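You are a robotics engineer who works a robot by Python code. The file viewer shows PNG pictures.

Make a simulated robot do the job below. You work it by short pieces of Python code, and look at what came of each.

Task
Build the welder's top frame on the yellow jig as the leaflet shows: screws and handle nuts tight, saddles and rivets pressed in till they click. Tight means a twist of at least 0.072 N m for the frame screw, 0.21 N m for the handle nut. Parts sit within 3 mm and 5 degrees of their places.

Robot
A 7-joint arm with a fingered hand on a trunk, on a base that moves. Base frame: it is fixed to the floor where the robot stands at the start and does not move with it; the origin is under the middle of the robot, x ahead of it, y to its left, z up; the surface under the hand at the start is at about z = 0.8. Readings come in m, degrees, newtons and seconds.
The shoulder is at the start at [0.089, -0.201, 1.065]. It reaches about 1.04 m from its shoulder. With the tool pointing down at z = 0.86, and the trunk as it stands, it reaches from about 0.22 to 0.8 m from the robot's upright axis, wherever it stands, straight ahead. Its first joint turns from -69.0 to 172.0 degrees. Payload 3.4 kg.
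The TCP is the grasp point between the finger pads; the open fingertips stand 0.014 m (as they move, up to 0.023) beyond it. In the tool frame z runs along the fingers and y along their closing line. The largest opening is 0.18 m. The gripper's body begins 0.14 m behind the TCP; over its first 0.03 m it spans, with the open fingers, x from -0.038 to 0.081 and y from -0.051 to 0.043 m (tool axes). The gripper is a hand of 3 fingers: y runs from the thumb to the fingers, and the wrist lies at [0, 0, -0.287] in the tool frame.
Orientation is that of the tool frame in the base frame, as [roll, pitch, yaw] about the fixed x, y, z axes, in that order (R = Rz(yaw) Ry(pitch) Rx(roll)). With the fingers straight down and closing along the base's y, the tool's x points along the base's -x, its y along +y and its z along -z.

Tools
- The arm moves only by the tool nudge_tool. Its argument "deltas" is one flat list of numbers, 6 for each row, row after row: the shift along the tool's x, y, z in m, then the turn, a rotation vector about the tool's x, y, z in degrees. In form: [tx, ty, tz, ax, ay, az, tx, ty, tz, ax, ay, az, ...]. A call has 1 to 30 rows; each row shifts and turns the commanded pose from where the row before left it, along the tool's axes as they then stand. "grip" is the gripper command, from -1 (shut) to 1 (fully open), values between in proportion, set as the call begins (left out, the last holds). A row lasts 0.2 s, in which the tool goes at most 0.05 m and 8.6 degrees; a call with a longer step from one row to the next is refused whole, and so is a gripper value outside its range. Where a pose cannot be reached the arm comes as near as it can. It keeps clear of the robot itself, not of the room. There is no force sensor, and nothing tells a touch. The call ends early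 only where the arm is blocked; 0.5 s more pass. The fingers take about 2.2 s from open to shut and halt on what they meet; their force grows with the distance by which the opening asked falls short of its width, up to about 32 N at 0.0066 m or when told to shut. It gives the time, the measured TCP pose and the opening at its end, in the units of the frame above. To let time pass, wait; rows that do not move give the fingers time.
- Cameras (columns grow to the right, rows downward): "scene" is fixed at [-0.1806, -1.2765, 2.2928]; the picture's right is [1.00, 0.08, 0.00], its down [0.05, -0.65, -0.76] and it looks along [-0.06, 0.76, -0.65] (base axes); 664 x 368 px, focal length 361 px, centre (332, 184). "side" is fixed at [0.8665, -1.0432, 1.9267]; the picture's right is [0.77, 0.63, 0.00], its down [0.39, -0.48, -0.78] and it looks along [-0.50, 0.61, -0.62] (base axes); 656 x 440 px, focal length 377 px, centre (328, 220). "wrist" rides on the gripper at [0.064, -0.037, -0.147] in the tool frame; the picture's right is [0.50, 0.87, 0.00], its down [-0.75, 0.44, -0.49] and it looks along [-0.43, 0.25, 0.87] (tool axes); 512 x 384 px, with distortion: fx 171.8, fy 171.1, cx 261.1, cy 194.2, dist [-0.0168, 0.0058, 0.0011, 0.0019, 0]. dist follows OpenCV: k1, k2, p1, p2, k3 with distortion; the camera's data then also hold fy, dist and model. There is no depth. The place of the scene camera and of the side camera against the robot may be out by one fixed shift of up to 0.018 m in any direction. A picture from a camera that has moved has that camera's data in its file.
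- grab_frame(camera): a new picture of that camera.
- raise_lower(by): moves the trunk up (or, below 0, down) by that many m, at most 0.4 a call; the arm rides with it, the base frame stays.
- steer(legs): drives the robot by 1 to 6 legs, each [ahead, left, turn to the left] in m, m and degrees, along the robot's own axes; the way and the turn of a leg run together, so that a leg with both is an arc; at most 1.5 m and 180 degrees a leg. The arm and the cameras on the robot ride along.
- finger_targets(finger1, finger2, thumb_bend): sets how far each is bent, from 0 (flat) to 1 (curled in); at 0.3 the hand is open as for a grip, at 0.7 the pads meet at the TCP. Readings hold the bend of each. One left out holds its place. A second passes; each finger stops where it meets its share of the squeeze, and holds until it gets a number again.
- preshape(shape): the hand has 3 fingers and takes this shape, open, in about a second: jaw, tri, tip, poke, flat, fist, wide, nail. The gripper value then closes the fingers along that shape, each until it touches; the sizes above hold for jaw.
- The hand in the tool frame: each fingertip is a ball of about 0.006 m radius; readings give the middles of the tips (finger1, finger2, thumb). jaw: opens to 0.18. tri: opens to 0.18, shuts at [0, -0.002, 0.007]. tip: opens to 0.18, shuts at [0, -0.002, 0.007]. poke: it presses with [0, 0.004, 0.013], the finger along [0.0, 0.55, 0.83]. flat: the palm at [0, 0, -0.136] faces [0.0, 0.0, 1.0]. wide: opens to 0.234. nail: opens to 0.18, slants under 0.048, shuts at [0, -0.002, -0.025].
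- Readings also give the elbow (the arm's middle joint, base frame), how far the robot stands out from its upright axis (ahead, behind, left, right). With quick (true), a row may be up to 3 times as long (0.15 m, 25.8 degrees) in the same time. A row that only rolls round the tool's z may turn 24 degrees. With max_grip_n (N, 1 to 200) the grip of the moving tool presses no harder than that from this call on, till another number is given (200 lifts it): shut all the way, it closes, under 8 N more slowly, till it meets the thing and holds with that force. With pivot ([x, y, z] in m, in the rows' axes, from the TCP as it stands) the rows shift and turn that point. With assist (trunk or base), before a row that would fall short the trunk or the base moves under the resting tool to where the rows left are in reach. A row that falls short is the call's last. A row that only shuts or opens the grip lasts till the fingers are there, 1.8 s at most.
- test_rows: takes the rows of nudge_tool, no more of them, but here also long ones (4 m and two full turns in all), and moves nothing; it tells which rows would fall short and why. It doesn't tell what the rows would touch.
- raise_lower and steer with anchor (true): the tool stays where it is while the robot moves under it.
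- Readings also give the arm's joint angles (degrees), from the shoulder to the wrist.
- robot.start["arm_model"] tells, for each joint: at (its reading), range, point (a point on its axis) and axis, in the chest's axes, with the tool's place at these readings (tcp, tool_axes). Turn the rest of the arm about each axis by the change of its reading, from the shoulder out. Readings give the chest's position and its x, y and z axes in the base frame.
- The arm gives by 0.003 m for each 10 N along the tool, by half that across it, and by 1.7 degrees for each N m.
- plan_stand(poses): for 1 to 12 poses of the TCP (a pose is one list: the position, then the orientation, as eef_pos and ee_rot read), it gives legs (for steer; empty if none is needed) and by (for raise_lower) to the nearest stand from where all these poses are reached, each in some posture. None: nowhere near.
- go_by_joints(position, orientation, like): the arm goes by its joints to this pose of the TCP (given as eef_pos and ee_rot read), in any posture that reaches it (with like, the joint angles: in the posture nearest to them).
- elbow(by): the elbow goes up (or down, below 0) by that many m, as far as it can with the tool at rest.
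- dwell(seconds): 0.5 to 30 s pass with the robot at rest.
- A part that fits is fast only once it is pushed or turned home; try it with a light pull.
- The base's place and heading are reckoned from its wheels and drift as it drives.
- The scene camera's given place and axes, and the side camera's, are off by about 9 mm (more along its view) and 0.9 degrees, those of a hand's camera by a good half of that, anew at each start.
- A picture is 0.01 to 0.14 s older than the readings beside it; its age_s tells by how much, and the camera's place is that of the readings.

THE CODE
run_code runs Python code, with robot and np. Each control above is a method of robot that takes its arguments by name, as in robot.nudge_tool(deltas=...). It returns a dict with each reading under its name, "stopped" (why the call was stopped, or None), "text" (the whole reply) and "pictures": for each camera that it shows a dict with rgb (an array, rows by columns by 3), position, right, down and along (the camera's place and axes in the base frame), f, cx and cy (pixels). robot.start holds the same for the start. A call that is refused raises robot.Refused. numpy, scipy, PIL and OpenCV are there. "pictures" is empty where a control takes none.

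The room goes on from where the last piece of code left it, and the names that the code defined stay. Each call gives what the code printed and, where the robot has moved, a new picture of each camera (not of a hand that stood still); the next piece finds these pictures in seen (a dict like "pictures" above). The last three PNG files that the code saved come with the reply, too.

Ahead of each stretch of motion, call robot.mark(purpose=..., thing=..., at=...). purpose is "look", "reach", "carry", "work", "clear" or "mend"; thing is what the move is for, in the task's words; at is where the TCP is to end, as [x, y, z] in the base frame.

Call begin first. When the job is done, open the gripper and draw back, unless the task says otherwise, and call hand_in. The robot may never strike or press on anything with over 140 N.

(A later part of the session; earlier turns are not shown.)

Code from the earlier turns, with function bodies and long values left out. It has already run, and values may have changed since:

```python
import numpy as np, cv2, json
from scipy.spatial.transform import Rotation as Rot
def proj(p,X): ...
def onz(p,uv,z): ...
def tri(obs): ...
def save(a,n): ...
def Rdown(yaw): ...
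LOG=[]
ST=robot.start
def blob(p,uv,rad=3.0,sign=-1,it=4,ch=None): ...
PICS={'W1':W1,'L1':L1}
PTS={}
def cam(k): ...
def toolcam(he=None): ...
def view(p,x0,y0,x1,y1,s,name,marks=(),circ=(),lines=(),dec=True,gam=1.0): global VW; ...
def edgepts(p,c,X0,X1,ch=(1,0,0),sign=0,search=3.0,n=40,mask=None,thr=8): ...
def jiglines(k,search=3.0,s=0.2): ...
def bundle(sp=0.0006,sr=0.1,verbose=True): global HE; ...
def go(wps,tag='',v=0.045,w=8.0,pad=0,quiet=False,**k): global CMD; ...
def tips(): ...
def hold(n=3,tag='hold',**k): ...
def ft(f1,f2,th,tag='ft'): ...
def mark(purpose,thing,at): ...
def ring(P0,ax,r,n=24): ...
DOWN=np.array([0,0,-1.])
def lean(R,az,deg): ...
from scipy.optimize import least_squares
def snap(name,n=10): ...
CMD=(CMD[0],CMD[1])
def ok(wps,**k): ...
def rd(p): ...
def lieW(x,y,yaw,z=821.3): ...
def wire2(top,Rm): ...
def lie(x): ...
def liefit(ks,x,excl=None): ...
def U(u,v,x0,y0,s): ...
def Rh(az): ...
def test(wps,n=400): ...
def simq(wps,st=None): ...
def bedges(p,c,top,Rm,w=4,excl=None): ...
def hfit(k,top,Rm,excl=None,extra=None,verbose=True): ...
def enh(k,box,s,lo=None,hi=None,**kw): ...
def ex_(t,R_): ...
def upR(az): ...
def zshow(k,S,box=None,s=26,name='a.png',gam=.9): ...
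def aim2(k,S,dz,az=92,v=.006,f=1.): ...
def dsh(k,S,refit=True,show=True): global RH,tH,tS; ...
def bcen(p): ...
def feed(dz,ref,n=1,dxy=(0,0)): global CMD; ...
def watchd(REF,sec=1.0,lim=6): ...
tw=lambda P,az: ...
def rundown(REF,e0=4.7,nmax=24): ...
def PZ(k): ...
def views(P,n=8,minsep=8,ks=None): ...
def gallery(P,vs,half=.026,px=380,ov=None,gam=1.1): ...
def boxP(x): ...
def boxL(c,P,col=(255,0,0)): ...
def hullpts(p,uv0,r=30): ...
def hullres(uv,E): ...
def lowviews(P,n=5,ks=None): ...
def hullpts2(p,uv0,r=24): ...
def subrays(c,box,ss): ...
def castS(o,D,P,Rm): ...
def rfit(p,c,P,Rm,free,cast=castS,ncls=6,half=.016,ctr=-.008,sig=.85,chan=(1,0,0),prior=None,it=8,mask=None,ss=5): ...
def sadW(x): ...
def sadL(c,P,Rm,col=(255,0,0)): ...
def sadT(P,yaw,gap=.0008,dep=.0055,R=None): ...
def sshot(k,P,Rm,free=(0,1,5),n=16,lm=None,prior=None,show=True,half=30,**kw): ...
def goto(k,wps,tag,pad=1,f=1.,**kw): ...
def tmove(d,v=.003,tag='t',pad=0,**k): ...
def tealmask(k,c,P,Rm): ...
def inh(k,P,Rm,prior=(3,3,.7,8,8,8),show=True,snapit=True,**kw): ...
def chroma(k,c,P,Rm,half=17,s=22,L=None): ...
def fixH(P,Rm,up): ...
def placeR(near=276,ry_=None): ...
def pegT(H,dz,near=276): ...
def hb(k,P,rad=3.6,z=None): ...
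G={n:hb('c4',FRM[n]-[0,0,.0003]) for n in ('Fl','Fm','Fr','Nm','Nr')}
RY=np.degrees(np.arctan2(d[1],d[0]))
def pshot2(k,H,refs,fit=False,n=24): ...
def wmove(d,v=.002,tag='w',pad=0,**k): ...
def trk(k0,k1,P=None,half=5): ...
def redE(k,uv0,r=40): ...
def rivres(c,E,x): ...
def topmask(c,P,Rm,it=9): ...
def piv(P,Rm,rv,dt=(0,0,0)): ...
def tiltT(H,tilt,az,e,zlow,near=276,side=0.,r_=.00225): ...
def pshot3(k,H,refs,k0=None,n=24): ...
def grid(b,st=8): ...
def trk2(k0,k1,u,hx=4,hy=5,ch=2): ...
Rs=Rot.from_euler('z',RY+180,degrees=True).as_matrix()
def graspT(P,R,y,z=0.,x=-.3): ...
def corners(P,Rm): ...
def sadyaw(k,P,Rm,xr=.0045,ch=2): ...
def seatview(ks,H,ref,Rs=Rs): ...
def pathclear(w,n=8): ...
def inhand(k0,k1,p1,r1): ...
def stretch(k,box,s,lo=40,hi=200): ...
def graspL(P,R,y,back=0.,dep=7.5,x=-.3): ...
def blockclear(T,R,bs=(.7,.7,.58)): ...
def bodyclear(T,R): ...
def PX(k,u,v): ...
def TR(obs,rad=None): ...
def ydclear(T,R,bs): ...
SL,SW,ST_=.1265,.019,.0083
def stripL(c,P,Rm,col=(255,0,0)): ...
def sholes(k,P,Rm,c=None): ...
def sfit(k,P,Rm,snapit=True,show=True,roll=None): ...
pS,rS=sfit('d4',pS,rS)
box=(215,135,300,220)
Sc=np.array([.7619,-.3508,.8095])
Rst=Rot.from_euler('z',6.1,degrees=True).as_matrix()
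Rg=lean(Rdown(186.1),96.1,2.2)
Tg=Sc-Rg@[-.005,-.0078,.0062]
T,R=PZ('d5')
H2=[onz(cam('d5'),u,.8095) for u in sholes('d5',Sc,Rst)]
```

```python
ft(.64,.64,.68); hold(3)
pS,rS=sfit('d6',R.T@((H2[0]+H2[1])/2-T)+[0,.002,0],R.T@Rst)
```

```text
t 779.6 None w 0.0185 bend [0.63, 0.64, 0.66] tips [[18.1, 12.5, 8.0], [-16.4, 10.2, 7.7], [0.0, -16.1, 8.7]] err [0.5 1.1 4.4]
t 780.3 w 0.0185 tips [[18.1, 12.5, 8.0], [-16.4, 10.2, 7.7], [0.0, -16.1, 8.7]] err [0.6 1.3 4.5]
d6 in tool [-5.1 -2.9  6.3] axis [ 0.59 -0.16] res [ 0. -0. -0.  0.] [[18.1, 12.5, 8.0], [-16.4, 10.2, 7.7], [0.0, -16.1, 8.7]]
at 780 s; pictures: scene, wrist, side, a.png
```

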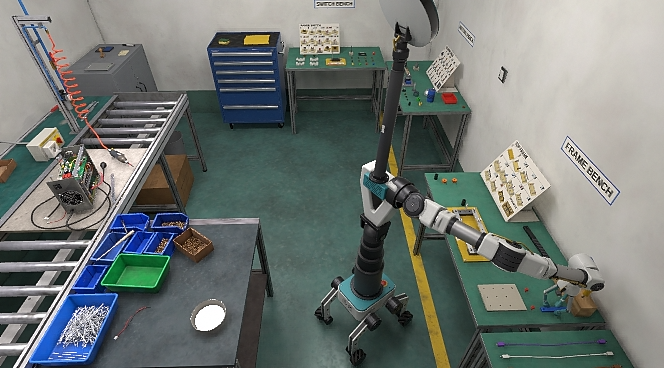

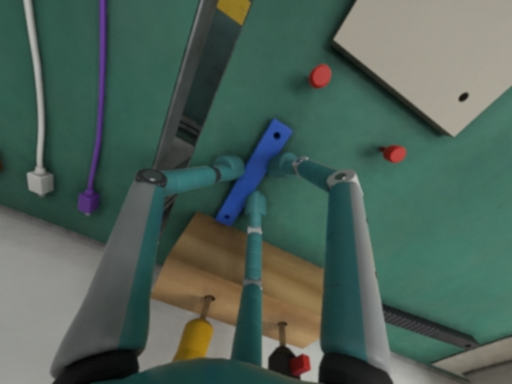

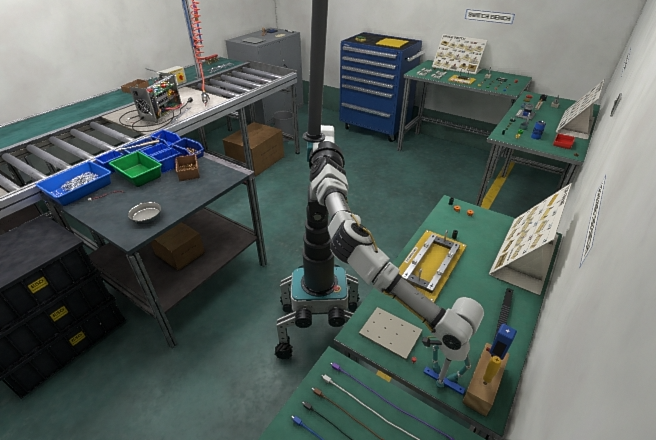

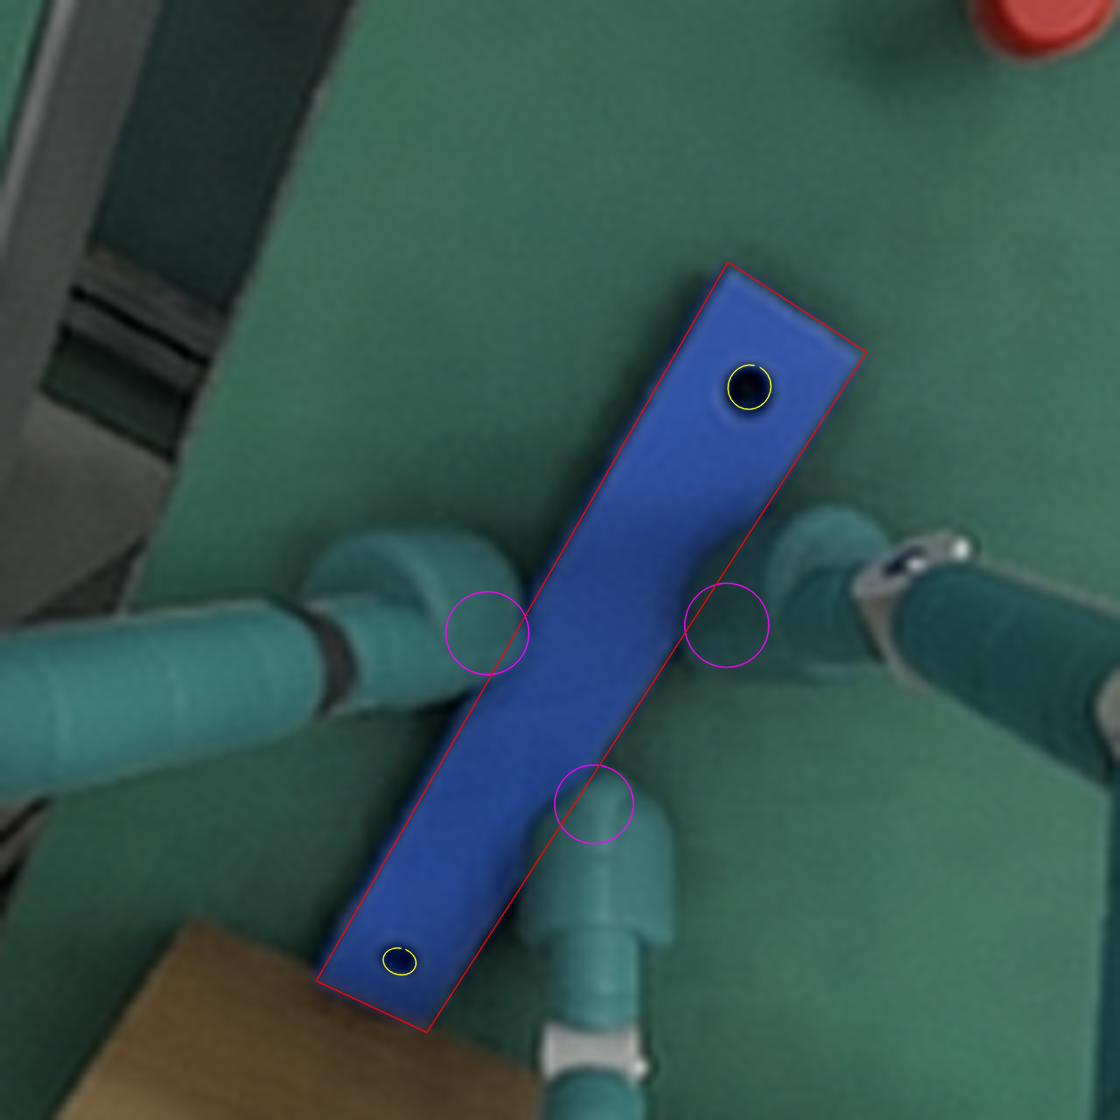

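```python
mark('carry','blue strip',CMD[0]+[-.004,0,.016]); go([(CMD[0]+[0,0,.004],CMD[1],.0015),(CMD[0]+[-.004,0,.016],CMD[1],.004)],'lift',pad=1)
pS,rS=sfit('d7',pS,rS)
```

```text
t 782.2 pos [ 751.9 -342.7  830.9] w 0.0187 q [-29  93  14  54 -79  76  90] err [0.6 2.1 2.6] [-0.23 -0.05 -0.2 ]
d7 in tool [-5.7 -3.2  6.6] axis [ 2.86 -0.88] res [ 0. -0. -0.  0.] [[16.9, 12.1, 8.1], [-17.7, 9.9, 9.2], [0.0, -16.1, 8.7]]
at 782 s; pictures: scene, wrist, side, a.png
```

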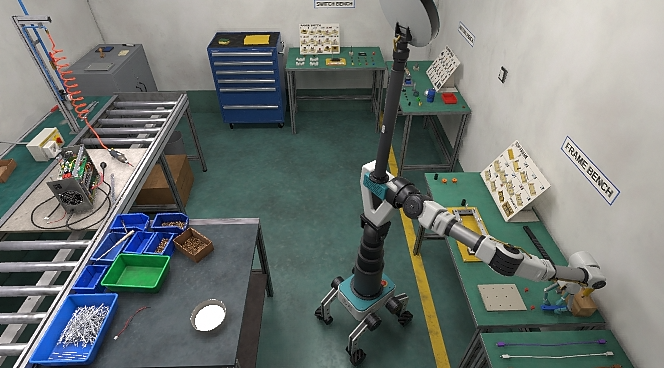

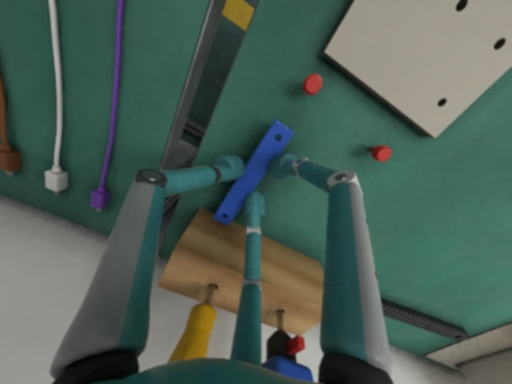

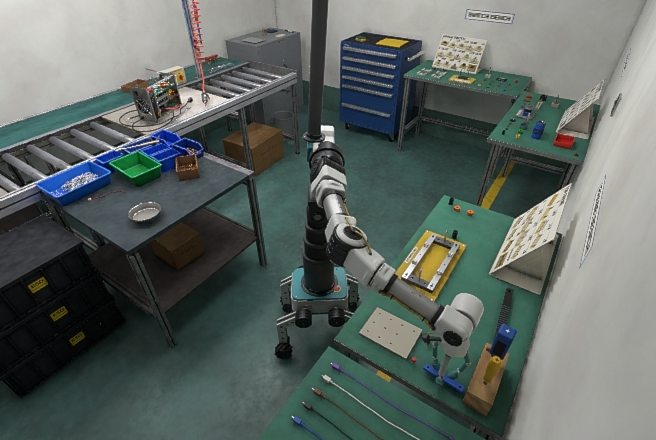

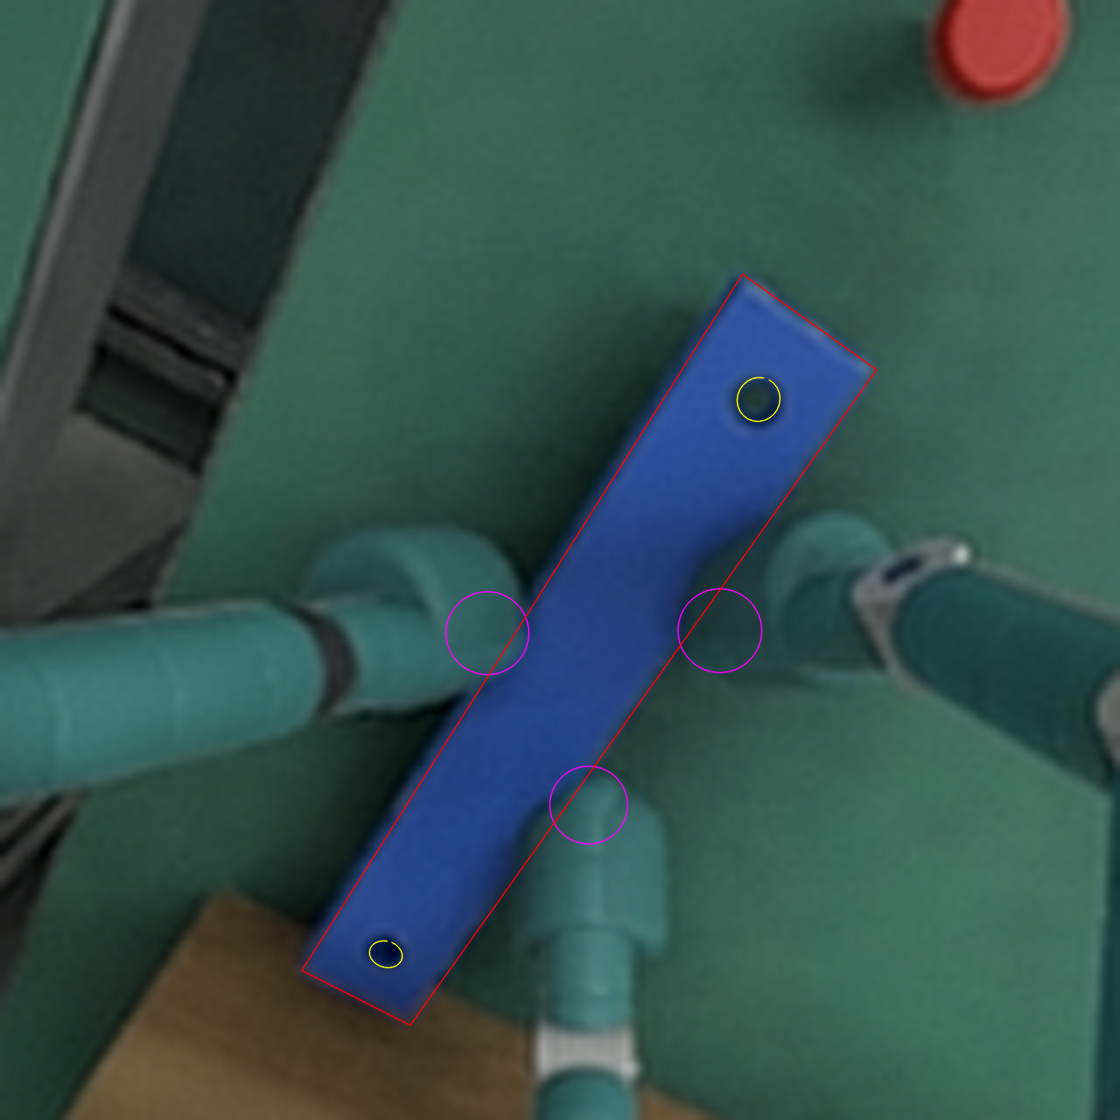

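```python
FO=np.array([-.00075,.0008,0]); Hf,Hn=G['Fm']+FO,G['Nm']+FO
def stripT(Hf,Hn,dz):
    e=Hf-Hn; Rw=Rot.from_euler('z',np.arctan2(e[1],e[0])).as_matrix(); R=Rw@rS.T; return (Hf+Hn)/2+[0,0,ST_+dz*1e-3]-R@pS,R
Tp,Rp=stripT(Hf,Hn,5); print(np.degrees(np.arctan2(Rp[1,0],Rp[0,0]))%360,np.degrees(Rp[:2,2])); Tp=Tp-[.0003,.0015,.001]
w=[(CMD[0]+[-.03,.03,.04],CMD[1],.025),(np.array([.65,-.15,.895]),CMD[1]),(np.array([.595,.0,.897]),Rp),(Tp+[.02,-.015,.035],Rp),(Tp+[0,0,.012],Rp,.02),(Tp,Rp,.008)]
print(ok(w),pathclear(w)); simq(w)
```

```text
188.70595670438544 [ 1.07174218 -1.8529023 ]
True 64.8
[ 721 -315  868] [-24  85  29  64 -97  90  98] e 0.0000 elbow [ 0.38 -0.42  1.17] min z 1.17 wrist [ 0.72 -0.3   1.16]
[ 650 -150  895] [-28  95  25  87 -88  85 126] e 0.0000 elbow [ 0.41 -0.4   1.22] min z 1.16 wrist [ 0.65 -0.14  1.18]
[595   0 897] [-43 115  30  95 -76  71 142] e 0.0000 elbow [ 0.45 -0.3   1.3 ] min z 1.24 wrist [0.59 0.01 1.18]
[502  70 884] [-47 125  33 107 -76  65 161] e 0.0000 elbow [ 0.47 -0.24  1.32] min z 1.30 wrist [0.5  0.08 1.17]
[482  85 861] [-50 128  34 108 -77  61 165] e 0.0000 elbow [ 0.47 -0.22  1.32] min z 1.32 wrist [0.48 0.09 1.15]
[482  85 849] [-52 128  34 107 -78  60 166] e 0.0000 elbow [ 0.48 -0.21  1.32] min z 1.32 wrist [0.48 0.09 1.14]
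at 782 s; pictures: scene, wrist, side
```

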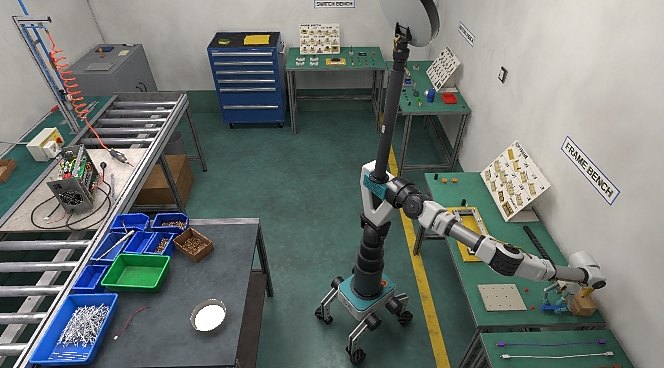

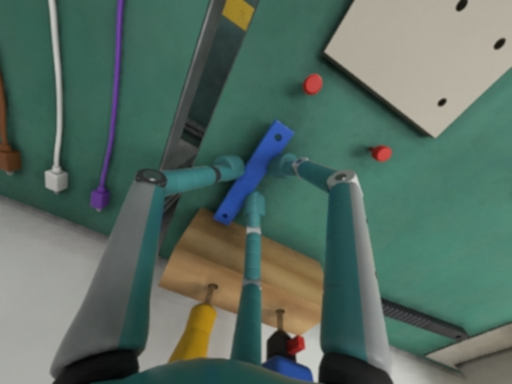

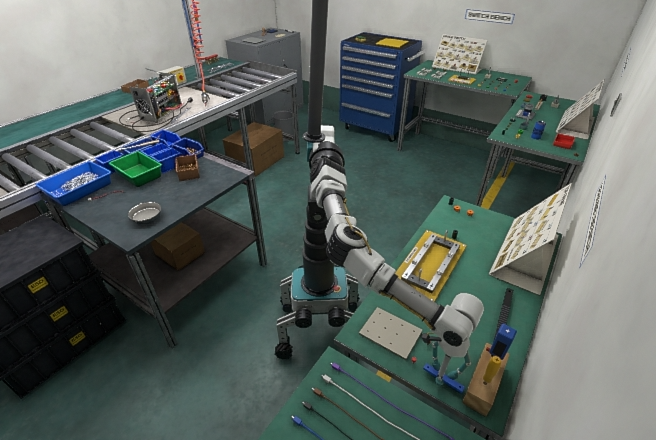

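```python
mark('carry','blue strip',Tp); go(w,'carry',v=.04,pad=1)
pS,rS=sfit('d8',pS,rS,show=False); print(jiglines('d8')); bundle(verbose=False)
c=cam('d8'); T,R=PZ('d8')
view(PICS['d8'],100,0,420,300,5,'a.png',lines=stripL(toolcam(),pS,rS)+[(proj(c,ring(H,DOWN,.0027)),(0,255,0)) for H in(Hf,Hn)]);
print([np.round((T+R@(pS+rS[:,0]*s*.052)-H)*1e3,1) for s,H in((-1,Hn),(1,Hf))],np.round((T-CMD[0])*1e3,1))
print({k:np.round(v*1e3,1).tolist() for k,v in PTS.items()})
```

```text
t 787.1 pos [482.2  86.9 850.4] w 0.0185 q [-48 130  30 109 -76  58 166] err [0.6 1.6 1.6] [-0.1   0.01 -0.09]
d8 in tool [-5.7 -3.3  6.5] axis [ 3.27 -0.72] res [-0.  0.  0. -0.] [[16.9, 12.1, 8.1], [-18.5, 10.1, 9.0], [0.0, -16.1, 8.7]]
JcLn-JcLf:31 JcLf-JcRf:32 JcRf-JcRn:46 JcRn-JcLn:55 
[array([ 0.5, -0.1, 13.2]), array([ 0. , -1.1, 13.5])] [0.6 1.  1. ]
{'A0': [571.4, 315.1, 817.7], 'A1': [578.6, 340.0, 817.7], 'A3': [600.2, 415.2, 817.7], 'B0': [427.9, 321.9, 817.6], 'R0': [606.4, 266.0, 810.3], 'R1': [608.4, 255.1, 810.4], 'Astud': [585.7, 365.3, 879.4], 'N0': [469.5, 506.6, 819.5], 'N1': [406.0, 497.5, 820.8], 'S0': [485.0, 305.0, 835.3], 'PLf': [500.7, 223.1, 821.3], 'PLn': [449.0, 217.6, 821.3], 'JLf': [3378.8, -113.7, -13515.7], 'JLn': [378.3, 255.1, 809.9], 'lf712_380': [2805.4, 1977.5, -1226.8], 'lf868_610': [708.0, 275.9, 845.2], 'lf628_558': [34120.0, 36685.4, -46042.9], 'lf368_580': [693.6, 468.2, 859.2], 'lf330_520': [42619.0, 91930.8, -57421.1], 'lf535_292': [1169.7, 1053.0, 464.5], 'lf860_505': [4185.0, 1426.3, -3517.9], 'lf240_605': [46040.5, 131114.8, -83929.6], 'lf232_200': [-255.7, -1028.4, 1159.6], 'lf885_355': [756.2, 273.1, 933.8], 'lf1022_392': [754.0, 219.6, 921.3], 'lf1052_290': [775.7, 209.7, 955.2], 'lf838_288': [767.9, 292.5, 956.1], 'lf897_130': [798.1, 272.5, 1008.9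], 'lf508_612': [692.7, 414.4, 847.9], 'lf535_520': [711.8, 405.6, 878.6], 'lf1040_610': [710.8, 209.0, 849.4], 'lf85_110': [772.7, 579.5, 1015.4], 'lf1015_505': [731.5, 220.2, 883.5], 'B1': [420.4, 346.9, 817.6], 'B2': [405.4, 396.8, 817.6], 'B3': [398.1, 421.7, 817.6], 'R2': [610.3, 244.2, 810.5], 'JcLn': [370.0, 262.7, 809.5], 'JcLf': [554.0, 282.1, 809.7], 'JcRn': [409.4, -115.1, 809.6], 'JcRf': [593.4, -96.0, 809.7], 'PRn': [477.6, -55.0, 821.3], 'PRf': [529.3, -49.5, 821.3], 'Q0': [658.3, -25.8, 810.6], 'Q1': [656.4, -14.8, 810.5], 'Q2': [654.5, -4.0, 810.4], 'Q4': [621.8, 179.1, 810.4], 'S1': [359.3, 529.9, 836.2], 'Tc': [300.4, 581.4, 803.0], 'LfBL': [652.4, 604.8, 798.7], 'C0': [452.0, -58.5, 827.8], 'C1': [478.7, -53.9, 828.2], 'Cstud': [503.5, -52.5, 889.7], 'Q3': [632.3, 120.1, 810.4], 'Q5': [642.9, 60.9, 810.5], 'C3': [555.6, -46.4, 827.8], 'C2': [529.7, -49.5, 827.8], 'U0': [686.2, 154.6, 811.0], 'U1': [687.2, 143.6, 810.9], 'U2': [688.3, 132.7, 810.9], 'U3': [695.0, 67.1, 810.6], 'U4': [701.0, 7.3, 810.9], 'U5': [707.1, -52.6, 810.9], 'U6': [713.7, -117.9, 811.0], 'U7': [714.8, -128.9, 810.9], 'U8': [716.0, -139.9, 811.0], 'D3': [526.3, 226.6, 827.8], 'D0': [422.6, 214.9, 827.7], 'Dstud': [473.7, 220.5, 889.9], 'Dfo': [524.6, 237.5, 832.0], 'Dfi': [526.9, 215.2, 832.0], 'Dno': [420.6, 226.4, 832.0], 'Dni': [422.4, 204.2, 832.0], 'H0': [789.3, 134.6, 814.3], 'Cno': [453.9, -69.2, 833.6], 'Cni': [451.3, -47.4, 833.6], 'Cfo': [557.1, -57.3, 833.2], 'Cfi': [554.5, -35.3, 833.2], 'D2': [500.2, 223.4, 827.8], 'D1': [448.3, 218.4, 827.4], 'Fr': [546.9, 30.5, 830.2], 'Fm': [540.4, 90.2, 830.2], 'Fl': [533.9, 149.9, 830.2], 'NR': [452.0, -58.2, 830.1], 'Nr': [444.1, 18.2, 830.5], 'Nm': [437.3, 78.3, 830.2], 'Nl': [430.9, 138.0, 830.3], 'NL': [422.5, 214.3, 830.2],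 'h0': [566.0, -343.9, 809.9], 'h1': [522.2, -348.5, 809.9], 'h2': [478.5, -353.1, 809.9], 'h3': [561.3, -300.1, 809.9], 'h4': [517.6, -304.7, 809.9], 'h5': [474.0, -309.4, 809.9], 'h6': [600.5, -251.8, 810.0], 'h7': [556.8, -256.4, 810.0], 'h8': [513.1, -261.0, 810.1], 's0': [413.9, -231.2, 813.8], 's1': [435.9, -368.7, 812.6], 's2': [739.8, -192.1, 813.9], 's3': [698.8, -315.2, 813.1], 'h9': [469.4, -265.6, 810.0], 'FR': [555.2, -46.1, 830.2], 'FL': [525.4, 226.4, 830.2], 'Nm2': [437.7, 77.4, 830.2], 'Nr2': [444.4, 17.8, 830.3], 'NL2': [422.6, 213.1, 830.2], 'Nl2': [431.0, 136.7, 830.4], 'NR2': [452.1, -58.8, 830.2], 'FL2': [527.3, 225.8, 830.3], 'Fm2': [541.5, 89.0, 830.1], 'Fl2': [535.3, 148.7, 830.1], 'NR3': [452.8, -58.5, 830.2], 'NR4': [451.1, -58.1, 830.2]}
at 787 s; pictures: scene, wrist, side, a.png
```

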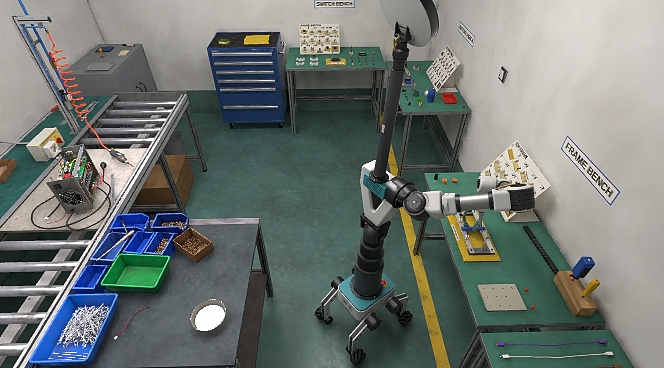

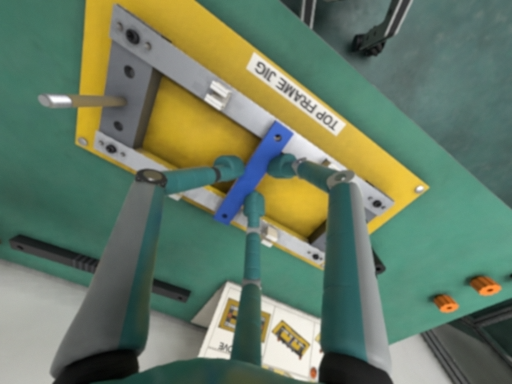

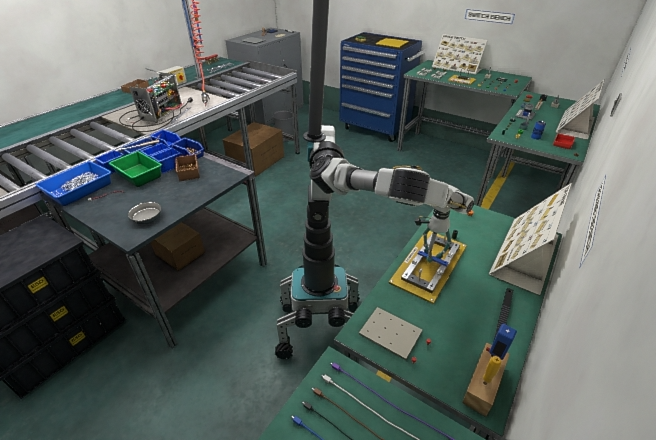

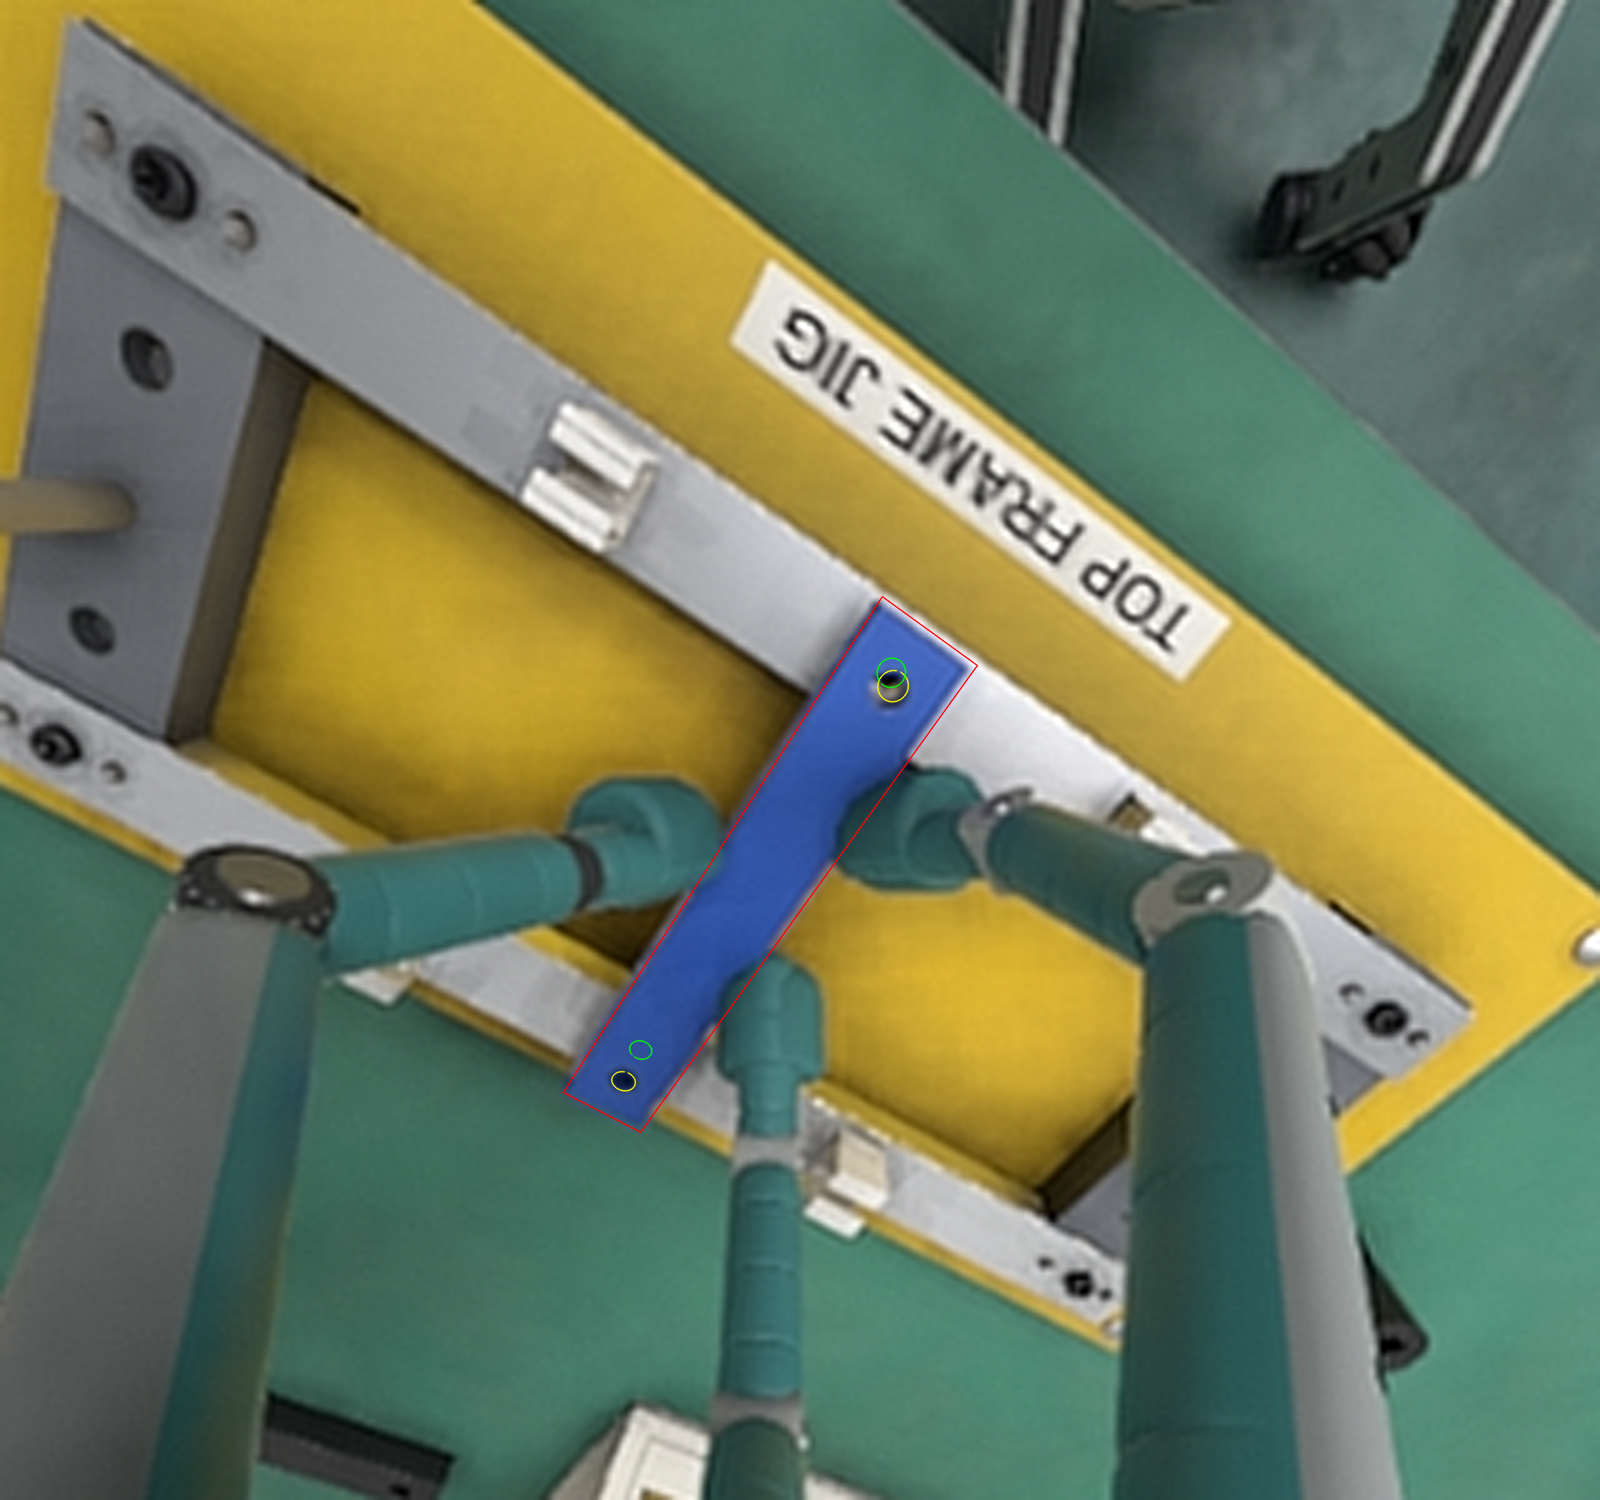

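```python
def sholes(k,P,Rm,c=None):
    c=cam(k) if c is None else c; out=[]
    for s in(-1,1):
        X=P+Rm[:,0]*s*.052; uv=proj(c,X); r_=1.3*np.linalg.norm(proj(c,X+Rm[:,1]*.0027)-uv)+1.0
        out.append(blob(PICS[k],uv,r_,-1,ch=[-1,0,1]))
    return out
SCR={'NR':np.array([.4511,-.0570,.8325]),'FR':np.array([.5548,-.0455,.8325]),'NL':np.array([.4222,.2150,.8325]),'FL':np.array([.5255,.2263,.8325])}
def screws(k):
    c=cam(k); o={}
    for n_,P in SCR.items():
        uv=proj(c,P)
        if 12<uv[0]<500 and 12<uv[1]<372:
            r_=1.15*max(np.linalg.norm(proj(c,P+d)-uv) for d in([.0045,0,0],[0,.0045,0]))+.8; u=blob(PICS[k],uv,r_,-1)
            im=PICS[k]['rgb'][int(round(u[1])),int(round(u[0]))].astype(int)
            if np.linalg.norm(u-uv)<3 and im.max()<110 and np.ptp(im)<22: o[n_]=u
    return o
for k in ['c37','c38','c41','c42','c44','c45','c33','c28','d8']:
    s=screws(k); c=cam(k)
    hh={n_:np.round((hb(k,G[n_]+FO-[0,0,.0003])-G[n_])[:2]*1e3,1).tolist() for n_ in('Fm','Nm')} if k!='d8' else ''
    print(k,{n_:np.round(onz(c,u,.8325)[:2]*1e3,1).tolist() for n_,u in s.items()},hh)
for n_ in SCR:
    o=[(cam(k),screws(k)[n_]) for k in ['c41','c42','c44','c45','d8'] if n_ in screws(k)]
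    if len(o)>2: print(n_,tri(o))
pS,rS=sfit('d8',pS,rS,snapit=False,show=False); T,R=PZ('d8'); print([np.round((T+R@(pS+rS[:,0]*s*.052))*1e3,1) for s in(-1,1)])
```

```text
c37 {'NR': [452.7, -57.2], 'FR': [555.5, -45.9], 'FL': [526.2, 225.8]} {'Fm': [-0.1, 1.1], 'Nm': [0.1, 0.3]}
c38 {'NR': [452.8, -57.0], 'FR': [555.4, -45.8], 'FL': [526.2, 225.8]} {'Fm': [-0.0, 1.1], 'Nm': [-0.1, 0.6]}
c41 {'NR': [451.6, -56.9], 'FR': [554.4, -46.0], 'FL': [526.1, 225.6]} {'Fm': [-0.7, 0.9], 'Nm': [-0.6, 0.8]}
c42 {'NR': [451.9, -56.9], 'FR': [554.6, -46.0], 'FL': [526.2, 225.5]} {'Fm': [-0.7, 1.1], 'Nm': [-0.8, 0.6]}
c44 {'NR': [451.9, -57.0], 'FR': [554.6, -46.2], 'FL': [526.2, 225.6]} {'Fm': [-0.8, 0.9], 'Nm': [-0.6, 0.7]}
c45 {'NR': [451.9, -57.0], 'FR': [554.6, -46.2], 'FL': [526.2, 225.6]} {'Fm': [-0.8, 0.8], 'Nm': [-0.9, 0.6]}
c33 {'NR': [451.4, -57.5], 'NL': [423.3, 214.4]} {'Fm': [-1.9, 1.6], 'Nm': [-0.3, 0.8]}
c28 {'NR': [451.3, -57.5], 'FR': [553.9, -47.0], 'NL': [424.2, 213.5]} {'Fm': [-0.1, 0.4], 'Nm': [0.5, 0.2]}
d8 {'NR': [451.0, -56.9], 'FR': [553.5, -45.9], 'NL': [422.7, 213.9], 'FL': [525.4, 225.1]} 
NR (array([ 0.45115796, -0.05755914,  0.83138171]), [array([-0. , -0.1]), array([0.1, 0. ]), array([-0.,  0.]), array([0., 0.]), array([0.1, 0.1])])
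FR (array([ 0.55450805, -0.04665267,  0.83122154]), [array([ 0. , -0.1]), array([ 0.1, -0.1]), array([-0. ,  0.1]), array([-0. ,  0.1]), array([0., 0.])])
FL (array([0.5260583 , 0.22630509, 0.83170516]), [array([ 0. , -0.1]), array([ 0., -0.]), array([ 0. , -0.1]), array([ 0.1, -0.1]), array([0.1, 0.2])])
d8 in tool [-6.3 -3.2  6.7] axis [ 3.07 -1.3 ] res [ 0. -0. -0.  0.] [[16.9, 12.1, 8.1], [-18.5, 10.1, 9.0], [0.0, -16.1, 8.7]]
[array([437.3,  78.9, 843.7]), array([540.8,  88.9, 842.9])]
at 787 s; pictures: none, as the robot has not moved
```

```python
ZS=.8315; KR=['c41','c42','c44','c45']
REF={n_:np.mean([onz(cam(k),screws(k)[n_],ZS) for k in KR],0) for n_ in('NR','FR','FL')}
RH_={n_:np.mean([hb(k,G[n_]+FO-[0,0,.0003]) for k in KR],0) for n_ in('Fm','Nm')}
for n_ in RH_: RH_[n_][2]=.8302
print({n_:np.round(v*1e3,2) for n_,v in {**REF,**RH_}.items()},np.linalg.norm(RH_['Fm']-RH_['Nm']),(REF['FR']+REF['FL'])/2)
REF['NL']=REF['NR']+REF['FL']-REF['FR']; print(REF['NL'],(REF['NR']+REF['NL'])/2)
def frameH(k,pr=True):
    s=screws(k); c=cam(k); A=np.array([REF[n_][:2] for n_ in s]); B=np.array([onz(c,u,ZS)[:2] for u in s.values()]); m=A.mean(0)
    def tf(x,P): cs,sn=np.cos(x[2]),np.sin(x[2]); return (P-m)@np.array([[cs,sn],[-sn,cs]])+m+x[:2]
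    r=least_squares(lambda x:np.r_[(tf(x,A)-B).ravel()/.0002,x[2]/.005],np.zeros(3),x_scale=.001)
    if pr: print(k,list(s),'shift',np.round(r.x[:2]*1e3,2),'turn %.2f'%np.degrees(r.x[2]),'res',np.round((tf(r.x,A)-B)*1e3,1).tolist())
    return [np.r_[tf(r.x,RH_[n_][:2]),.8302] for n_ in('Fm','Nm')]
Hf,Hn=frameH('d8'); print(Hf,Hn)
c=cam('d8'); ey=np.array([np.cos(np.radians(RY+.4)),np.sin(np.radians(RY+.4)),0]); exx=np.cross(ey,[0,0,1])
for nm,H in(('near',Hn),('far',Hf)):
    for a,b in((-.045,-.018),(.018,.045)):
        o=[]
        for s in(-1,1):
            E=edgepts(PICS['d8'],c,H+ey*a+exx*s*.011,H+ey*b+exx*s*.011,ch=(0,0,1),search=2,n=12,thr=12); o.append(round(np.median([(onz(c,u,.8302)-H)@exx for u in E])*1e3,2) if len(E) else None)
        print(nm,a,o)
for n_ in('Nr','Fl'):
    P0=Hn+(G['Nr']-G['Nm']) if n_=='Nr' else Hf+G['Fl']-G['Fm']
    P,Rm,o=rfit(PICS['d8'],c,P0+[0,0,.0166],Rs,(0,1,5)); print(n_,np.round((P-P0)*1e3,2),o['x'][5],o['rms'])
```

```text
{'NR': array([451.23, -57.48, 831.5 ]), 'FR': array([554.51, -46.52, 831.5 ]), 'FL': array([526.01, 226.63, 831.5 ]), 'Fm': array([540.19,  89.78, 830.2 ]), 'Nm': array([436.14,  78.9 , 830.2 ])} 0.10461986372978209 [0.5402638  0.09005329 0.8315    ]
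[0.4227334  0.21566629 0.8315    ] [0.43698254 0.07909351 0.8315    ]
d8 ['NR', 'FR', 'NL', 'FL'] shift [-0.07 -0.37] turn -0.00 res [[0.0, -0.3], [0.1, -0.4], [-0.1, 0.5], [-0.1, 0.2]]
[0.54012391 0.08940481 0.8302    ] [0.43607093 0.07852856 0.8302    ]
near -0.045 [np.float64(-10.92), np.float64(11.73)]
near 0.018 [np.float64(-10.93), np.float64(10.05)]
far -0.045 [np.float64(-11.18), np.float64(11.45)]
far 0.018 [np.float64(-12.35), np.float64(11.4)]
Nr [ 0.47  0.55 16.6 ] 0.23848133973123853 18.81031335260902
Fl [-0.66 -0.19 16.6 ] 1.0449053419276086 25.046682891782496
at 787 s; pictures: none, as the robot has not moved
```

```python
RH_['Nm']+=[.00048,.0003,0]; RH_['Fm']+=[0,.0001,0]; Hf,Hn=frameH('d8')
Tp,Rp=stripT(Hf,Hn,1.0); mark('carry','blue strip',Tp); goto('d8',[(Tp,Rp,.002)],'low',pad=1)
def stshot(k):
    global pS,rS
    pS,rS=sfit(k,pS,rS,show=False); jiglines(k); bundle(verbose=False); Hf,Hn=frameH(k); T,R=PZ(k); c=cam(k)
    print('hole errors near, far',[np.round((T+R@(pS+rS[:,0]*s*.052)-H-[0,0,ST_])*1e3,2) for s,H in((-1,Hn),(1,Hf))],'pose-cmd',np.round((T-CMD[0])*1e3,1))
    ims=[]
    for H in(Hn,Hf):
        u=proj(c,H+[0,0,.004]); bx=(int(u[0])-18,int(u[1])-18,int(u[0])+18,int(u[1])+18)
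        ims.append(view(PICS[k],*bx,20,None,gam=.7,lines=stripL(toolcam(),pS,rS)+[(proj(c,ring(H,DOWN,.0027)),(0,255,0)),(proj(c,ring(H+[0,0,ST_],DOWN,.0027)),(255,0,255))]))
    save(np.hstack(ims),'a.png'); return Hf,Hn
Hf,Hn=stshot('d9')
```

```text
d8 ['NR', 'FR', 'NL', 'FL'] shift [-0.07 -0.37] turn -0.00 res [[0.0, -0.3], [0.1, -0.4], [-0.1, 0.5], [-0.1, 0.2]]
t 788.3 pos [483.1  87.4 846.1] w 0.0178 q [-49 130  29 109 -77  57 166] err [2.2 1.9 1.1] [-0.35 -0.1   0.11]
d9 in tool [-6.3 -3.4  7. ] axis [ 3.49 -2.03] res [ 0. -0. -0.  0.] [[18.7, 11.5, 5.7], [-17.5, 9.1, 7.5], [0.3, -16.3, 9.9]]
d9 ['NR', 'FR', 'NL', 'FL'] shift [-0.06 -0.33] turn 0.03 res [[0.1, -0.4], [0.1, -0.5], [-0.2, 0.5], [0.1, 0.4]]
hole errors near, far [array([ 1.  , -0.16,  1.35]), array([ 0.94, -0.88,  0.24])] pose-cmd [1.5 0.7 1. ]
at 788 s; pictures: scene, wrist, side, a.png
```

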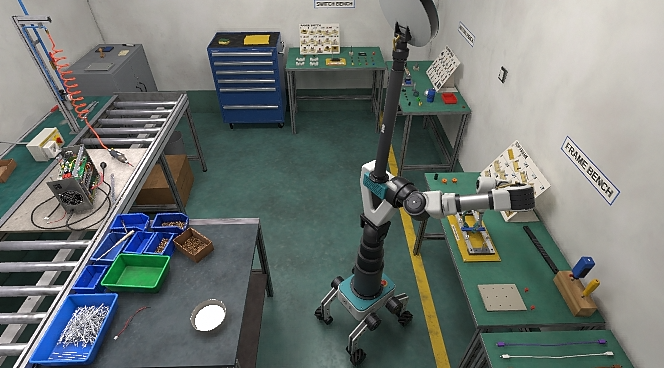

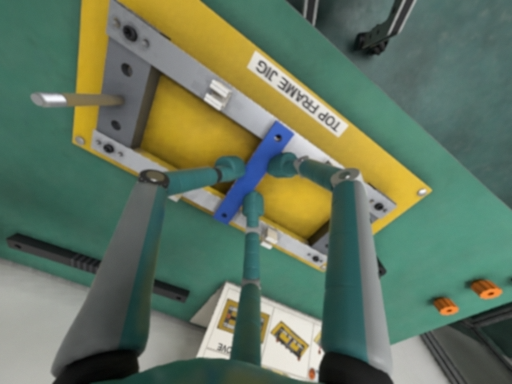

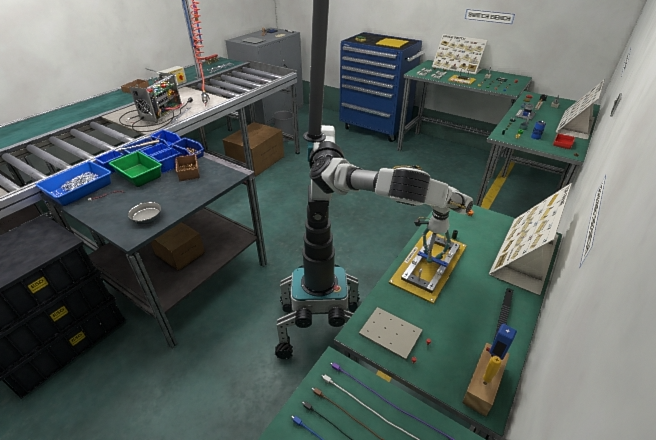

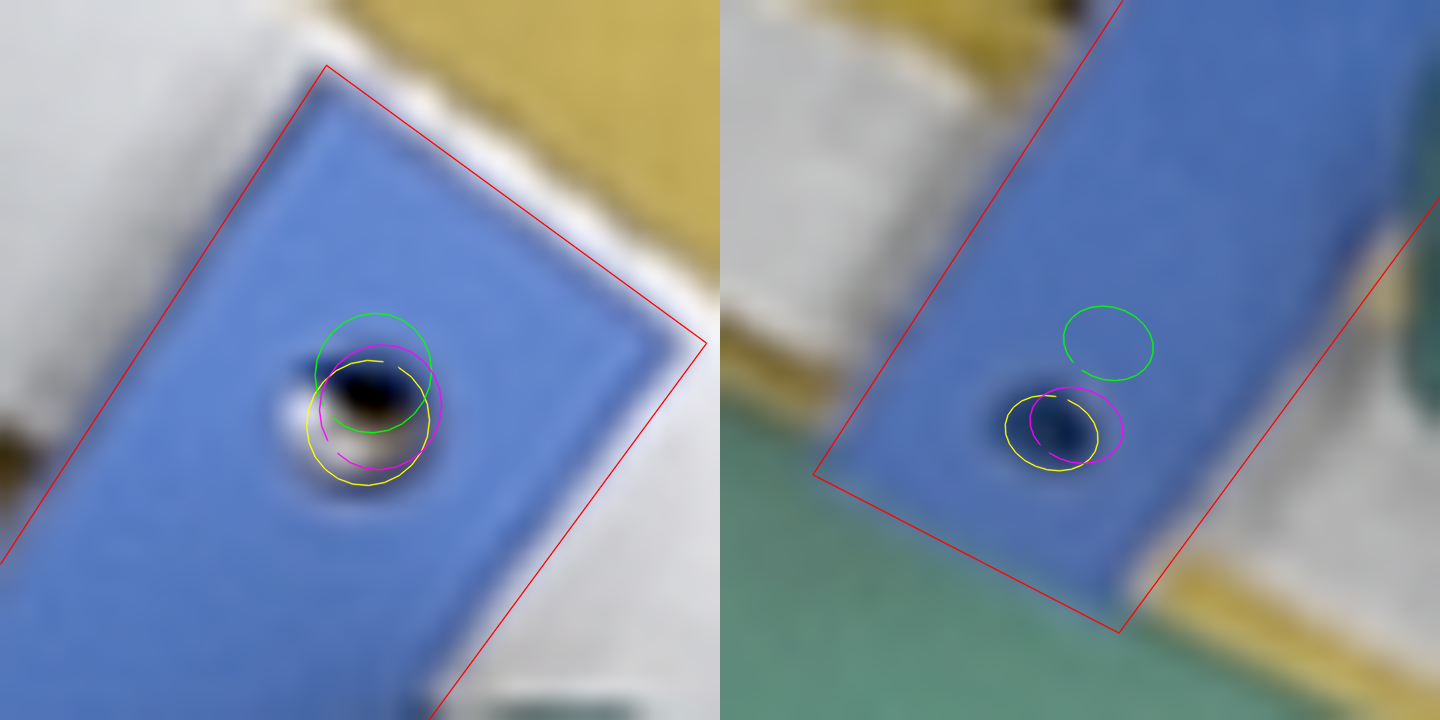

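```python
def nudgeS(d,yaw,tag='n',v=.001):
    C=CMD[0]+CMD[1]@pS; Q=Rot.from_euler('z',yaw,degrees=True).as_matrix(); T=C+Q@(CMD[0]-C)+np.array(d)*1e-3
    mark('carry','blue strip',T); return go([(T,Q@CMD[1],v)],tag,pad=1)
nudgeS([-1.5,.5,0],.45); Hf,Hn=stshot('d10')
```

```text
t 789.3 pos [480.5  86.  845.9] w 0.0172 q [-49 130  29 109 -77  57 166] err [1.1 0.  0.9] [-0.24 -0.19  0.06]
d10 in tool [-6.2 -3.2  6.9] axis [ 2.67 -1.69] res [-0.  0.  0. -0.] [[18.2, 11.2, 8.6], [-19.6, 9.5, 9.8], [0.3, -16.3, 9.9]]
d10 ['NR', 'FR', 'NL', 'FL'] shift [-0.1  -0.57] turn 0.00 res [[0.0, -0.5], [0.1, -0.6], [-0.1, 0.6], [-0.1, 0.5]]
hole errors near, far [array([-1.26, -0.75,  1.44]), array([-1.57,  0.96,  0.75])] pose-cmd [0.7 0.5 1.2]
at 789 s; pictures: scene, wrist, side, a.png
```

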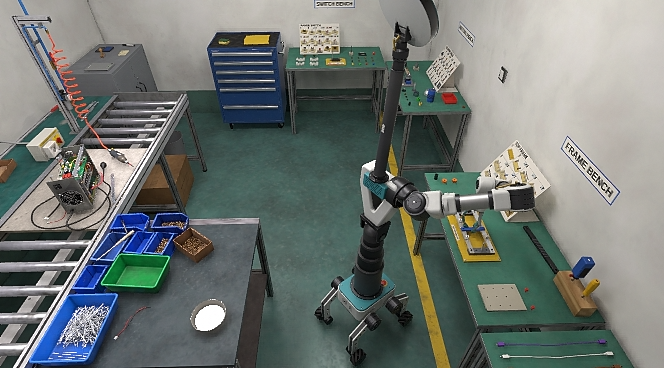

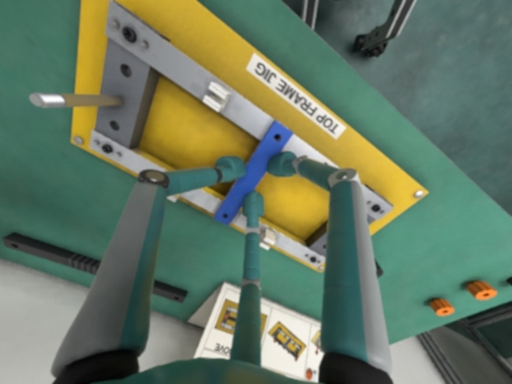

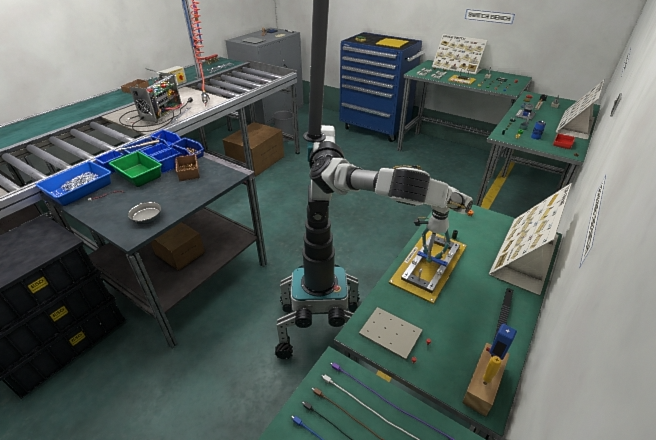

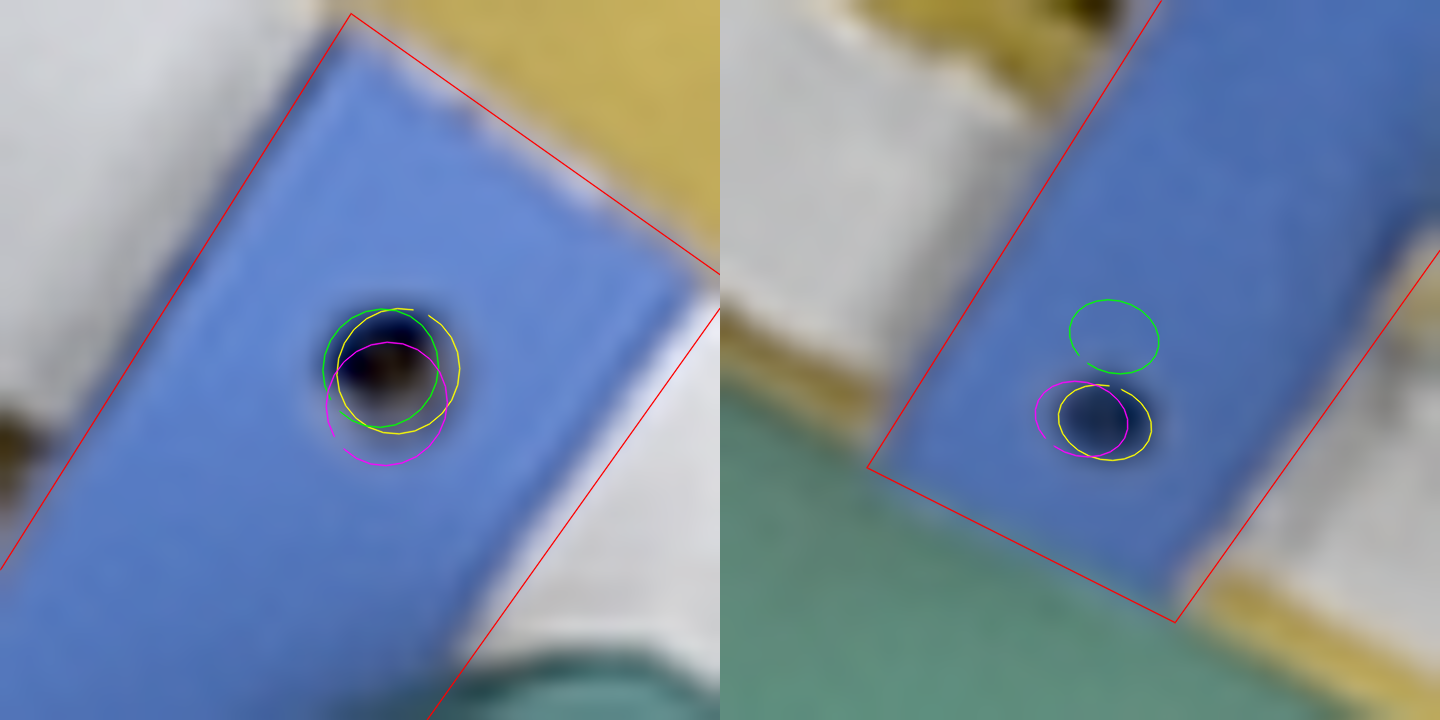

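```python
nudgeS([.7,-.1,-1.5],-.8); Hf,Hn=stshot('d11')
```

```text
t 790.2 pos [481.   86.  845.4] w 0.0171 q [-49 130  29 109 -77  57 167] err [0.9 0.  1.9] [-0.22 -0.28 -0.04]
d11 in tool [-6.1 -3.1  6.9] axis [ 1.75 -1.73] res [-0.  0.  0. -0.] [[19.2, 11.6, 8.2], [-17.4, 8.1, 8.0], [0.3, -16.3, 9.9]]
d11 ['NR', 'FR', 'NL', 'FL'] shift [-0.05 -0.46] turn -0.03 res [[-0.0, -0.5], [0.2, -0.5], [-0.2, 0.6], [0.0, 0.4]]
hole errors near, far [array([-0.9 , -0.82,  0.89]), array([-1.25,  1.19,  0.41])] pose-cmd [0.5 0.6 2.2]
at 790 s; pictures: scene, wrist, side, a.png
```

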